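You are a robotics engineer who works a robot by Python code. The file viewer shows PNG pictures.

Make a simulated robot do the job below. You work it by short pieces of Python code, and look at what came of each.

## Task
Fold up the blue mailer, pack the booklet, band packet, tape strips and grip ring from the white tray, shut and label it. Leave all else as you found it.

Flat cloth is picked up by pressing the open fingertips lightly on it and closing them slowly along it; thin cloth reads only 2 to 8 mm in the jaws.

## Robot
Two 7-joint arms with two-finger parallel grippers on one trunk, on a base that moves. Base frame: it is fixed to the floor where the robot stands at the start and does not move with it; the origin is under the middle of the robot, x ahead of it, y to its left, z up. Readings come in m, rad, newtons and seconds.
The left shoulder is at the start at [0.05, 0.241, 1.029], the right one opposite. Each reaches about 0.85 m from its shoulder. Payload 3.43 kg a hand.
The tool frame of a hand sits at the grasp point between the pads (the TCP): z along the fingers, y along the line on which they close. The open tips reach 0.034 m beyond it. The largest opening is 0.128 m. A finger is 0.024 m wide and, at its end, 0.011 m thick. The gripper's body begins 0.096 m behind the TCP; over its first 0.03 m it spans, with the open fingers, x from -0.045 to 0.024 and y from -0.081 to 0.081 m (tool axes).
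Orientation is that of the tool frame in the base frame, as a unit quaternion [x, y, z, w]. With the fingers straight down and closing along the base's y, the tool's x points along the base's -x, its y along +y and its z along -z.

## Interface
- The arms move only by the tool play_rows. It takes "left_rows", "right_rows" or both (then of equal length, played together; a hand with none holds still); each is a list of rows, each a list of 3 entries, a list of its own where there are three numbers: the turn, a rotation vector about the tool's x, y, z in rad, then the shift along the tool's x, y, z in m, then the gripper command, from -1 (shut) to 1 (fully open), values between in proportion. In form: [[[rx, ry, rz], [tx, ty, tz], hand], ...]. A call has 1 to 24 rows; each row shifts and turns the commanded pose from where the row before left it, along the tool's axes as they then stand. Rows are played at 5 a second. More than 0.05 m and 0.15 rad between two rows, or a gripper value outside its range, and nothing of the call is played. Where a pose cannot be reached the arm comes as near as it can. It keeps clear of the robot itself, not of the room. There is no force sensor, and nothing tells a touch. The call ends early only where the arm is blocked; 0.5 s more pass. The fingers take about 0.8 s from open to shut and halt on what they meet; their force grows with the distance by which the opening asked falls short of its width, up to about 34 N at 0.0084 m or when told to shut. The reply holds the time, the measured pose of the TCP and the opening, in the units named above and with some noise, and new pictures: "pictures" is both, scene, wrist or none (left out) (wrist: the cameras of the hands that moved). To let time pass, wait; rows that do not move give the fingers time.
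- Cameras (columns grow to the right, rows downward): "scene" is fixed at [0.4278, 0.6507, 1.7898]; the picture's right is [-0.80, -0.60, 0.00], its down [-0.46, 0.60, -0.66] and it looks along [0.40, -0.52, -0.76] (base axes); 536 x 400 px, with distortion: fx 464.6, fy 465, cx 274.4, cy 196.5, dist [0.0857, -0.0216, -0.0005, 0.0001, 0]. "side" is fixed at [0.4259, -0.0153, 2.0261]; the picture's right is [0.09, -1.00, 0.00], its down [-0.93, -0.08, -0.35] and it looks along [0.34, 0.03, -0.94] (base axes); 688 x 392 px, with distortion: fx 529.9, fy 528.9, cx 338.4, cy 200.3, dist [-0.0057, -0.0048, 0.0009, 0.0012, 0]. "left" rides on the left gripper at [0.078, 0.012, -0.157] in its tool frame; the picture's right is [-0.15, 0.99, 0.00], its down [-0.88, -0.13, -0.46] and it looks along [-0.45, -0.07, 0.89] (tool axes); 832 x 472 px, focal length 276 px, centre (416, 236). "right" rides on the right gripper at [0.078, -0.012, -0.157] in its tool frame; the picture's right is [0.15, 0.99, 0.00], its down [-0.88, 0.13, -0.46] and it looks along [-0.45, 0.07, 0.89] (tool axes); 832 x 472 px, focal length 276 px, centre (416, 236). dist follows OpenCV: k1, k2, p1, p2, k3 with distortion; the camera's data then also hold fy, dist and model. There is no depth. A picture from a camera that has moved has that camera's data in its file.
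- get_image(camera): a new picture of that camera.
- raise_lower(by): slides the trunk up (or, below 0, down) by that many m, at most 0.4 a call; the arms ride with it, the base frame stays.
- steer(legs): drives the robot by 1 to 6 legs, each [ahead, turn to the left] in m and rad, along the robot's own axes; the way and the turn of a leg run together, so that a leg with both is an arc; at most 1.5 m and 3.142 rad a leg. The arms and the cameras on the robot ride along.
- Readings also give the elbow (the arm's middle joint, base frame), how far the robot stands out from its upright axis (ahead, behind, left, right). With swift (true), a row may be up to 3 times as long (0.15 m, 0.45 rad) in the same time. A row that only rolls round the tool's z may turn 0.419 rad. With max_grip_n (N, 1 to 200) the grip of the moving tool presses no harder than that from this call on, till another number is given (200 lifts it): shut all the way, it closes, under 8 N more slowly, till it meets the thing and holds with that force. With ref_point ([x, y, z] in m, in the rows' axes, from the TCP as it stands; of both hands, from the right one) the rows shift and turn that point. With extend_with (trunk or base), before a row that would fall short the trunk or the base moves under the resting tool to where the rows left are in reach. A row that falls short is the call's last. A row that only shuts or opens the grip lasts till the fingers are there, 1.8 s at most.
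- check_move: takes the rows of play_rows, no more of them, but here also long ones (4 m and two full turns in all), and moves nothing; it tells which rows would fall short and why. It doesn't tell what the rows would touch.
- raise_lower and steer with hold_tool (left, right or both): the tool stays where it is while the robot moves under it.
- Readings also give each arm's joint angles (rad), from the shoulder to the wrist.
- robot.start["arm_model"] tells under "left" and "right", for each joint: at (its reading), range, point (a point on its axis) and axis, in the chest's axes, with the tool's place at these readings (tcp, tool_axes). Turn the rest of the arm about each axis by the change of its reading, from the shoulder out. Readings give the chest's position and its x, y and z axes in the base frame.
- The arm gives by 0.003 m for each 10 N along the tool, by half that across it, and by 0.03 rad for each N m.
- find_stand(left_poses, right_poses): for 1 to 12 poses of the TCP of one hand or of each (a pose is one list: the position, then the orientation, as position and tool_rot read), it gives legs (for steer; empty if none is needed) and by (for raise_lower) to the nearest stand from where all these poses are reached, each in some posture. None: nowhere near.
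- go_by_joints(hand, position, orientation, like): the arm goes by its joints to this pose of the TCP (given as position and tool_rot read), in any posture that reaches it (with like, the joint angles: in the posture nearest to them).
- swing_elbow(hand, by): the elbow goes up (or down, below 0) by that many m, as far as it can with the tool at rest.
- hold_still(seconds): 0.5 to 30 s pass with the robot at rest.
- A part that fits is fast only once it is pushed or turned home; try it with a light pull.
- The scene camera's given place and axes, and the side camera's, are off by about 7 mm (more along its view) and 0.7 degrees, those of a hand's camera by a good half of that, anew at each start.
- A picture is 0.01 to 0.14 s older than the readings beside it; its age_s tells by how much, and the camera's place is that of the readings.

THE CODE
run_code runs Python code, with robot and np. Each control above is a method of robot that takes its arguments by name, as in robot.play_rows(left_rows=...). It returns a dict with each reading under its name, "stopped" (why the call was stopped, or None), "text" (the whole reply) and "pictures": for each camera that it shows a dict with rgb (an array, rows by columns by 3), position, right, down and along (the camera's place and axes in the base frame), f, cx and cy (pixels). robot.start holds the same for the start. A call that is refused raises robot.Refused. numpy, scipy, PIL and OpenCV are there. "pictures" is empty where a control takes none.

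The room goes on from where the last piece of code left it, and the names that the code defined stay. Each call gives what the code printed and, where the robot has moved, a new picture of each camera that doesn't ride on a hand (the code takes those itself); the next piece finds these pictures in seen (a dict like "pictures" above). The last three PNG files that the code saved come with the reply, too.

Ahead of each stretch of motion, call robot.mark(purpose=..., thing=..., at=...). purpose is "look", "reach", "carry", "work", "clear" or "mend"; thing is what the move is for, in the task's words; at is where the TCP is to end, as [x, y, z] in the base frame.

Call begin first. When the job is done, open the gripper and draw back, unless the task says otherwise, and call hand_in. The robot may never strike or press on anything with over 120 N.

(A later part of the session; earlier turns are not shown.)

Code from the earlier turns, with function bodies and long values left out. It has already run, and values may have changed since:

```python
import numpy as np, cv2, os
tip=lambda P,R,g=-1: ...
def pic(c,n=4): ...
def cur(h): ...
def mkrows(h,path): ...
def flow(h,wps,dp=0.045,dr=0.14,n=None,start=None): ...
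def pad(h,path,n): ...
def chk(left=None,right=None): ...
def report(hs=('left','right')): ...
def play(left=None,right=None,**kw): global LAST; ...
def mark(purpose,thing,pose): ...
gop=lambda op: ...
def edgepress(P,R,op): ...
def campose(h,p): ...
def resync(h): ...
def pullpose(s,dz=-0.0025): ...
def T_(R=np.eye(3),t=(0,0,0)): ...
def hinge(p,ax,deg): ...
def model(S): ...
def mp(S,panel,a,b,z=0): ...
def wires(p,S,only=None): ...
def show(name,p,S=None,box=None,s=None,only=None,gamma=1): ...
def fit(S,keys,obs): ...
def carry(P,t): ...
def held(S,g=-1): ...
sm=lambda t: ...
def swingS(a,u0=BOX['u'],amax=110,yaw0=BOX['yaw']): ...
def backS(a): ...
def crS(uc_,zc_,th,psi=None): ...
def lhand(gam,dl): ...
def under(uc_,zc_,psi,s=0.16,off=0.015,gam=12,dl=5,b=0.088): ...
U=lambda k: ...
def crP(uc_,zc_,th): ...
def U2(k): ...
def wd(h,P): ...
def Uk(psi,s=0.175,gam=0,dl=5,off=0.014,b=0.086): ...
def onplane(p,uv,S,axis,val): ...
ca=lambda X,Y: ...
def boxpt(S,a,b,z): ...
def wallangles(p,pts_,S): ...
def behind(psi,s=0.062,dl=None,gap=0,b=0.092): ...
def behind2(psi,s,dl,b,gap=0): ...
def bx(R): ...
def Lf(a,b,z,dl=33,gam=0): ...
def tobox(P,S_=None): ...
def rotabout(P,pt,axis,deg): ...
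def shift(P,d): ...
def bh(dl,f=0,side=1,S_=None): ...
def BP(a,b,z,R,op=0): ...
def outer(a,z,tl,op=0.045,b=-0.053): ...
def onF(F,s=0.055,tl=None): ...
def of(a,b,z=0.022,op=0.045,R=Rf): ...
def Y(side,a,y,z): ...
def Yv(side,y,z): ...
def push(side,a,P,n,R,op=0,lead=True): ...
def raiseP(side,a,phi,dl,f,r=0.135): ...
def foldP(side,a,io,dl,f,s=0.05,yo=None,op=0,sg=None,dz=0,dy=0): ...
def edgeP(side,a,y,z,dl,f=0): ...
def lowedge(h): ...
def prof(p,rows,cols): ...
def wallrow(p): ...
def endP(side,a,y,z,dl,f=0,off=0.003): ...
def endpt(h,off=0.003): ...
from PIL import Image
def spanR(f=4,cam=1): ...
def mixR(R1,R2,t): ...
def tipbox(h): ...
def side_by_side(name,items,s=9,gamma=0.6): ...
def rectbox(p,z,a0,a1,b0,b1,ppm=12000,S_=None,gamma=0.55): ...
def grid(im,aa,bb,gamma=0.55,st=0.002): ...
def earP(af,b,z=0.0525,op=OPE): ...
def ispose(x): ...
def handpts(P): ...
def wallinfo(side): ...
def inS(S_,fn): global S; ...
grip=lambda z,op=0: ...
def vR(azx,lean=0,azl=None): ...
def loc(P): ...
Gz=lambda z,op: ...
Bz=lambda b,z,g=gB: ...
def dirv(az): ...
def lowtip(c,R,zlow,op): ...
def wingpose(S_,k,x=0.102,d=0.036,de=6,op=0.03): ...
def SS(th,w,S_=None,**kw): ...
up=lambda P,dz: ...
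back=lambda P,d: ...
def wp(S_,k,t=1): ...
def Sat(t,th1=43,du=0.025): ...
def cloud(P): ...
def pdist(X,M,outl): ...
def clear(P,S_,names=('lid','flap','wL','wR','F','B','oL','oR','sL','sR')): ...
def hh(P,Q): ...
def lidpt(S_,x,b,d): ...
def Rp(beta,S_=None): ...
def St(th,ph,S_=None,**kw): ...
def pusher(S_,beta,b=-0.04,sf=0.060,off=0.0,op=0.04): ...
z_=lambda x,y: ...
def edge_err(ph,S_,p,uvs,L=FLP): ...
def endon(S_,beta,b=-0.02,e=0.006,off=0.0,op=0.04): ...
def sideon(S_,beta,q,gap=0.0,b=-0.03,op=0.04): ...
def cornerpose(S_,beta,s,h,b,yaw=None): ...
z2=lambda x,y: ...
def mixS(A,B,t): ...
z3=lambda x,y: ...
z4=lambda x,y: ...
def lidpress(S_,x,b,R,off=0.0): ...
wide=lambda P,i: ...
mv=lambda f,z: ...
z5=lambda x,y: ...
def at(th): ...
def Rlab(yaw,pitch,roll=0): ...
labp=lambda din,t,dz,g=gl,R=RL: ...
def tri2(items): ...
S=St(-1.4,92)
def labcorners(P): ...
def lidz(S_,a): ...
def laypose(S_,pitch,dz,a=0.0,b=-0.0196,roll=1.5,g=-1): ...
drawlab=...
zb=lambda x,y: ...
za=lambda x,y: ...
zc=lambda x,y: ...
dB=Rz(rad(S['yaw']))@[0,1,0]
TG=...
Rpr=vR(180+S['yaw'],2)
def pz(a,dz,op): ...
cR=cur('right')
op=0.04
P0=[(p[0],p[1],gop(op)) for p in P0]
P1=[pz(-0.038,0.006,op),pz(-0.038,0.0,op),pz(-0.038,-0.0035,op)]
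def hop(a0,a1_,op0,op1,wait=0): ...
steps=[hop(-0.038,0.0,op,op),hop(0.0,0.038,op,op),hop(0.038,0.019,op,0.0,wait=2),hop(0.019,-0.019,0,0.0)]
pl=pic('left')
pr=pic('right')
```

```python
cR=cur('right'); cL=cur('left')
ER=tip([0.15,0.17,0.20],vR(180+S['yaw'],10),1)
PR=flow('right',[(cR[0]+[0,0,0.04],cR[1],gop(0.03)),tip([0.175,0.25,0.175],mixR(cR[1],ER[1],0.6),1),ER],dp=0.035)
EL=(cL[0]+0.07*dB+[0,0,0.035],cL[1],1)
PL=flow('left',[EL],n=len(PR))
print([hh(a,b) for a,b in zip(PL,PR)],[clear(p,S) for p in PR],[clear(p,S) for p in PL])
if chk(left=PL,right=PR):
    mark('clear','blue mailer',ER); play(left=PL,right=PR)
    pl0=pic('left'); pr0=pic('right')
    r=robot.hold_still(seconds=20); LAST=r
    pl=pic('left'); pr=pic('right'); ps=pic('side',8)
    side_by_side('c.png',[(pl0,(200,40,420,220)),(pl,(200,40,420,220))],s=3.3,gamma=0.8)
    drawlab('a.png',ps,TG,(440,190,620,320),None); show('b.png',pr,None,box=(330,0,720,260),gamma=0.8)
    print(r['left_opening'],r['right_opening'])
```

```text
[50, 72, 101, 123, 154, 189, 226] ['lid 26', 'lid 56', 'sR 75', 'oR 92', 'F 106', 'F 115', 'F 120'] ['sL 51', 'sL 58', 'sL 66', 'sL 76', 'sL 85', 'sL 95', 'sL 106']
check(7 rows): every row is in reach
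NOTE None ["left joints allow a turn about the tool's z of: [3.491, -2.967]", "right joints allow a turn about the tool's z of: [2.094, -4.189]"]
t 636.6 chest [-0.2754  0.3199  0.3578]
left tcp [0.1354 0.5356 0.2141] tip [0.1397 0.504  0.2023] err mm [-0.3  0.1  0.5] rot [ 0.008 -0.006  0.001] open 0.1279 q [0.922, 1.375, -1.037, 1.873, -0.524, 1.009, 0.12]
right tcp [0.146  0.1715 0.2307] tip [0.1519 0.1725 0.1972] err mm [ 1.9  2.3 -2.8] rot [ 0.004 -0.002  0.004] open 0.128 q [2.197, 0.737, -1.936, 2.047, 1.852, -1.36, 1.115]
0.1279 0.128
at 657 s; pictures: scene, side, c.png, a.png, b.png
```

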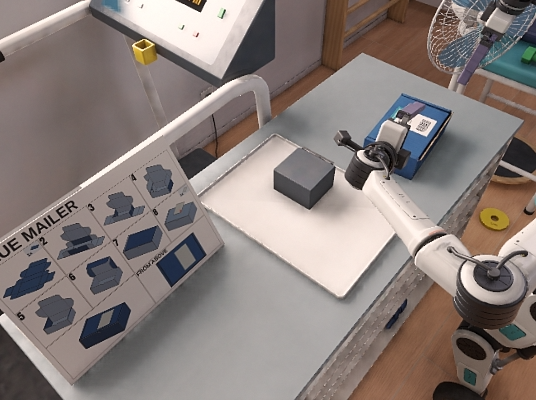

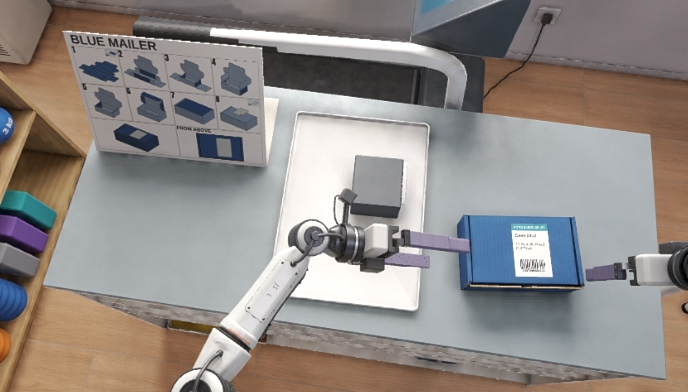

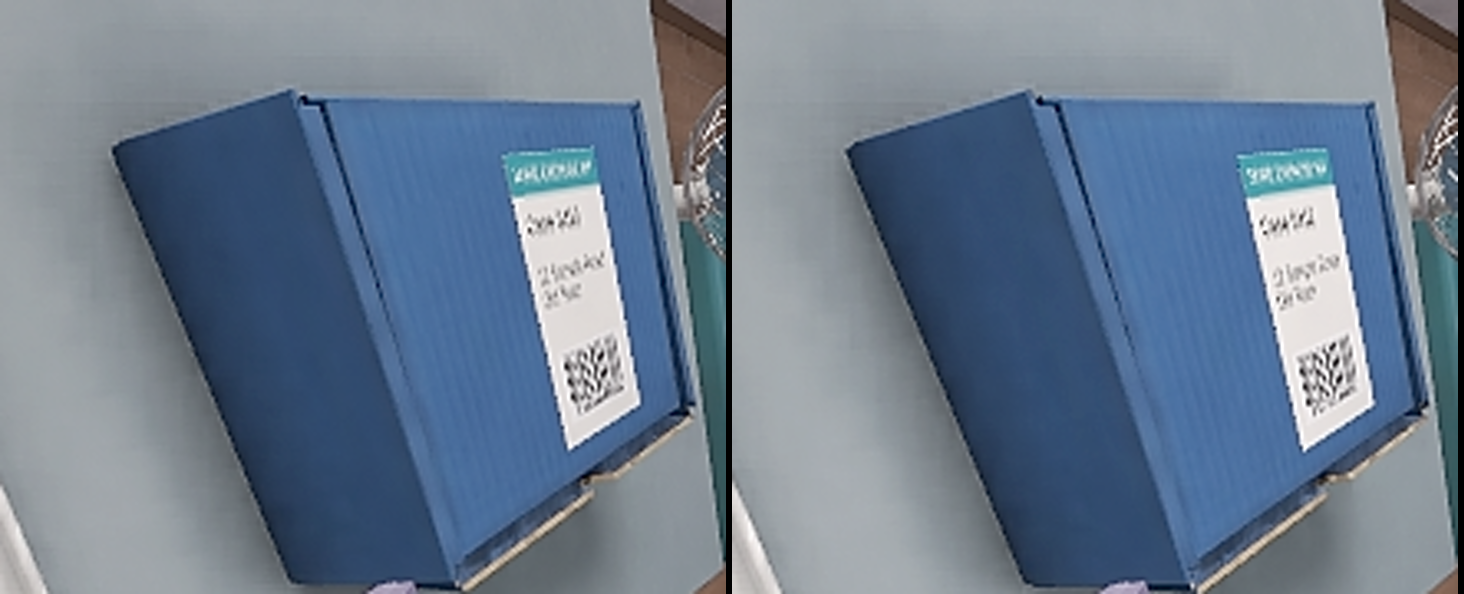

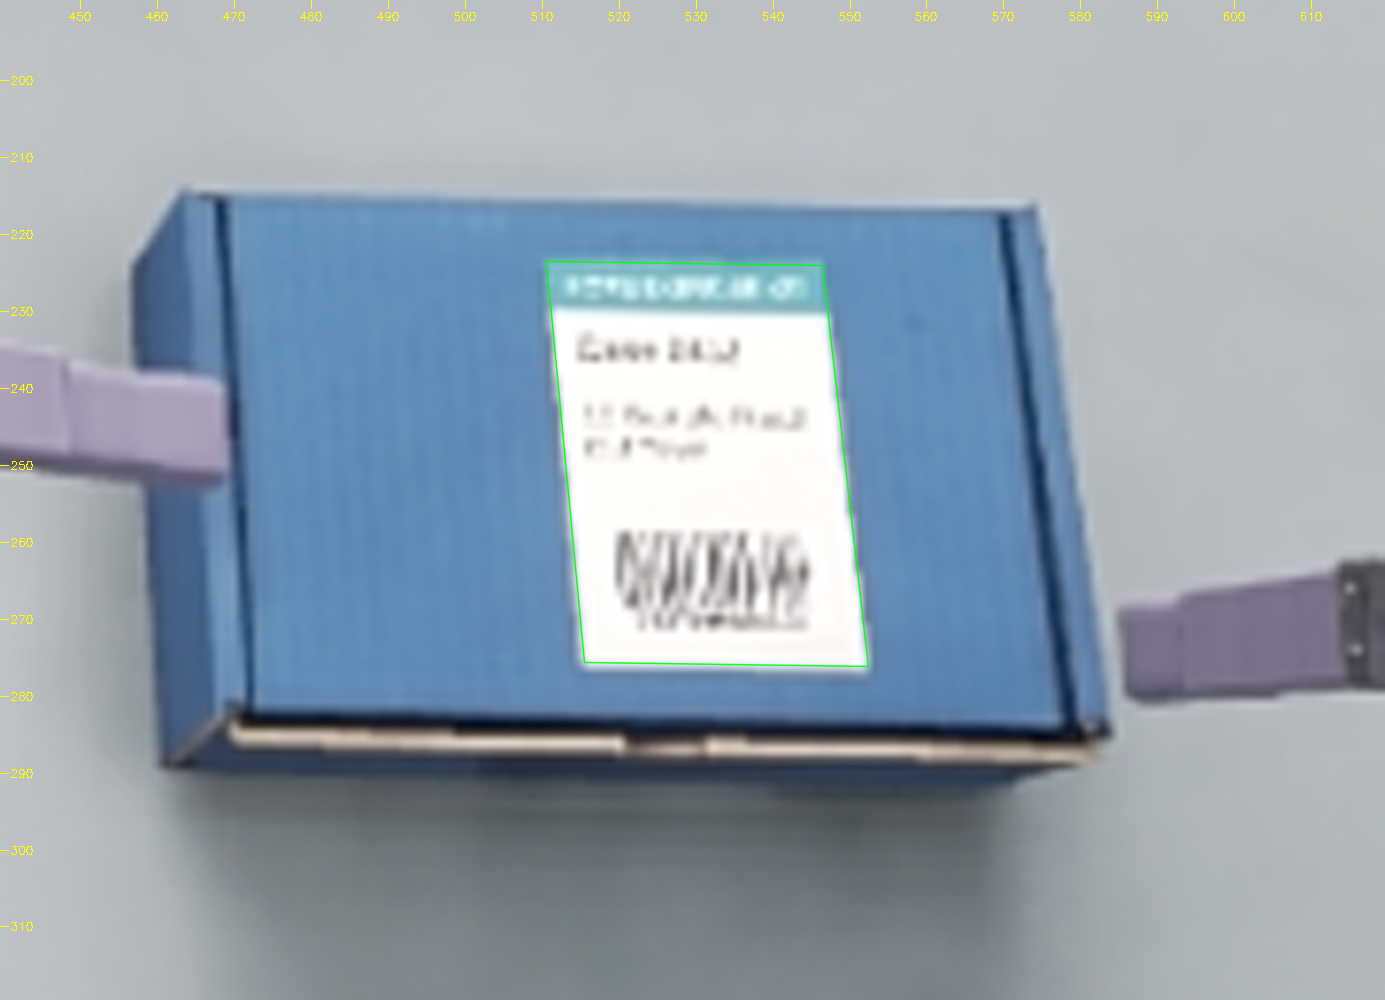

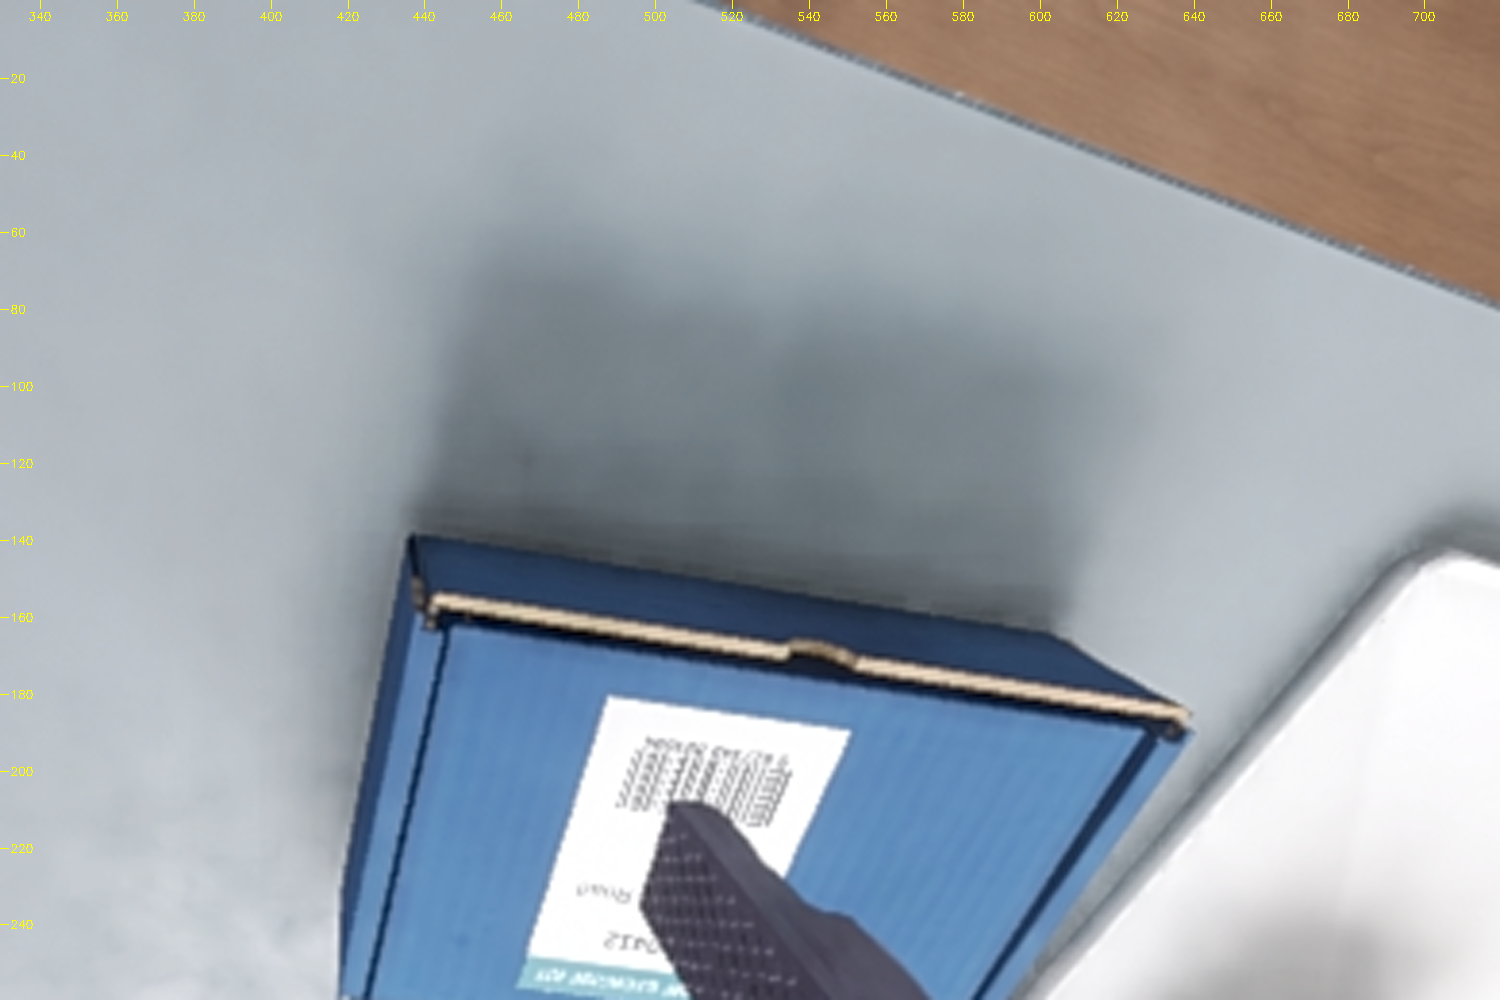

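```python
s0=robot.start['pictures']; pc_=pic('scene')
rows=[]
for c,now in (('side',ps),('scene',pc_)):
    if c in s0:
        a=s0[c]['rgb']; b=now['rgb']; im=np.hstack([a,b]); rows.append(cv2.resize(im,(1500,int(im.shape[0]*1500/im.shape[1])),interpolation=cv2.INTER_CUBIC))
Image.fromarray(np.vstack(rows)).save('a.png')
```

```text
at 657 s; pictures: a.png
```

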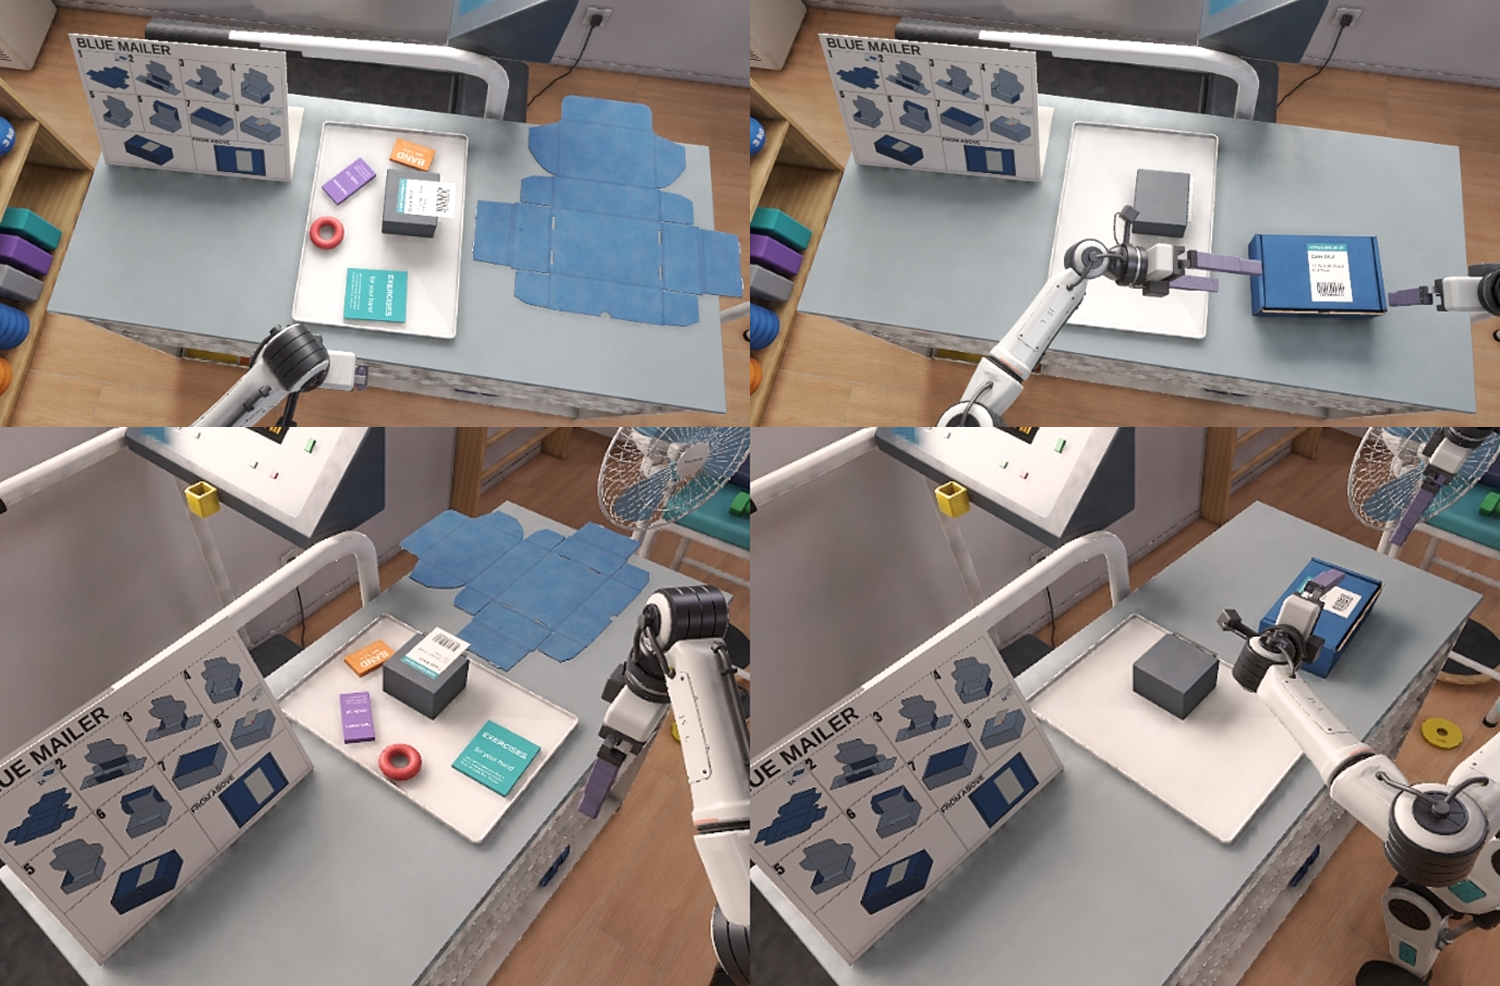

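Request:
hand_in()

```text
Handed in.
```

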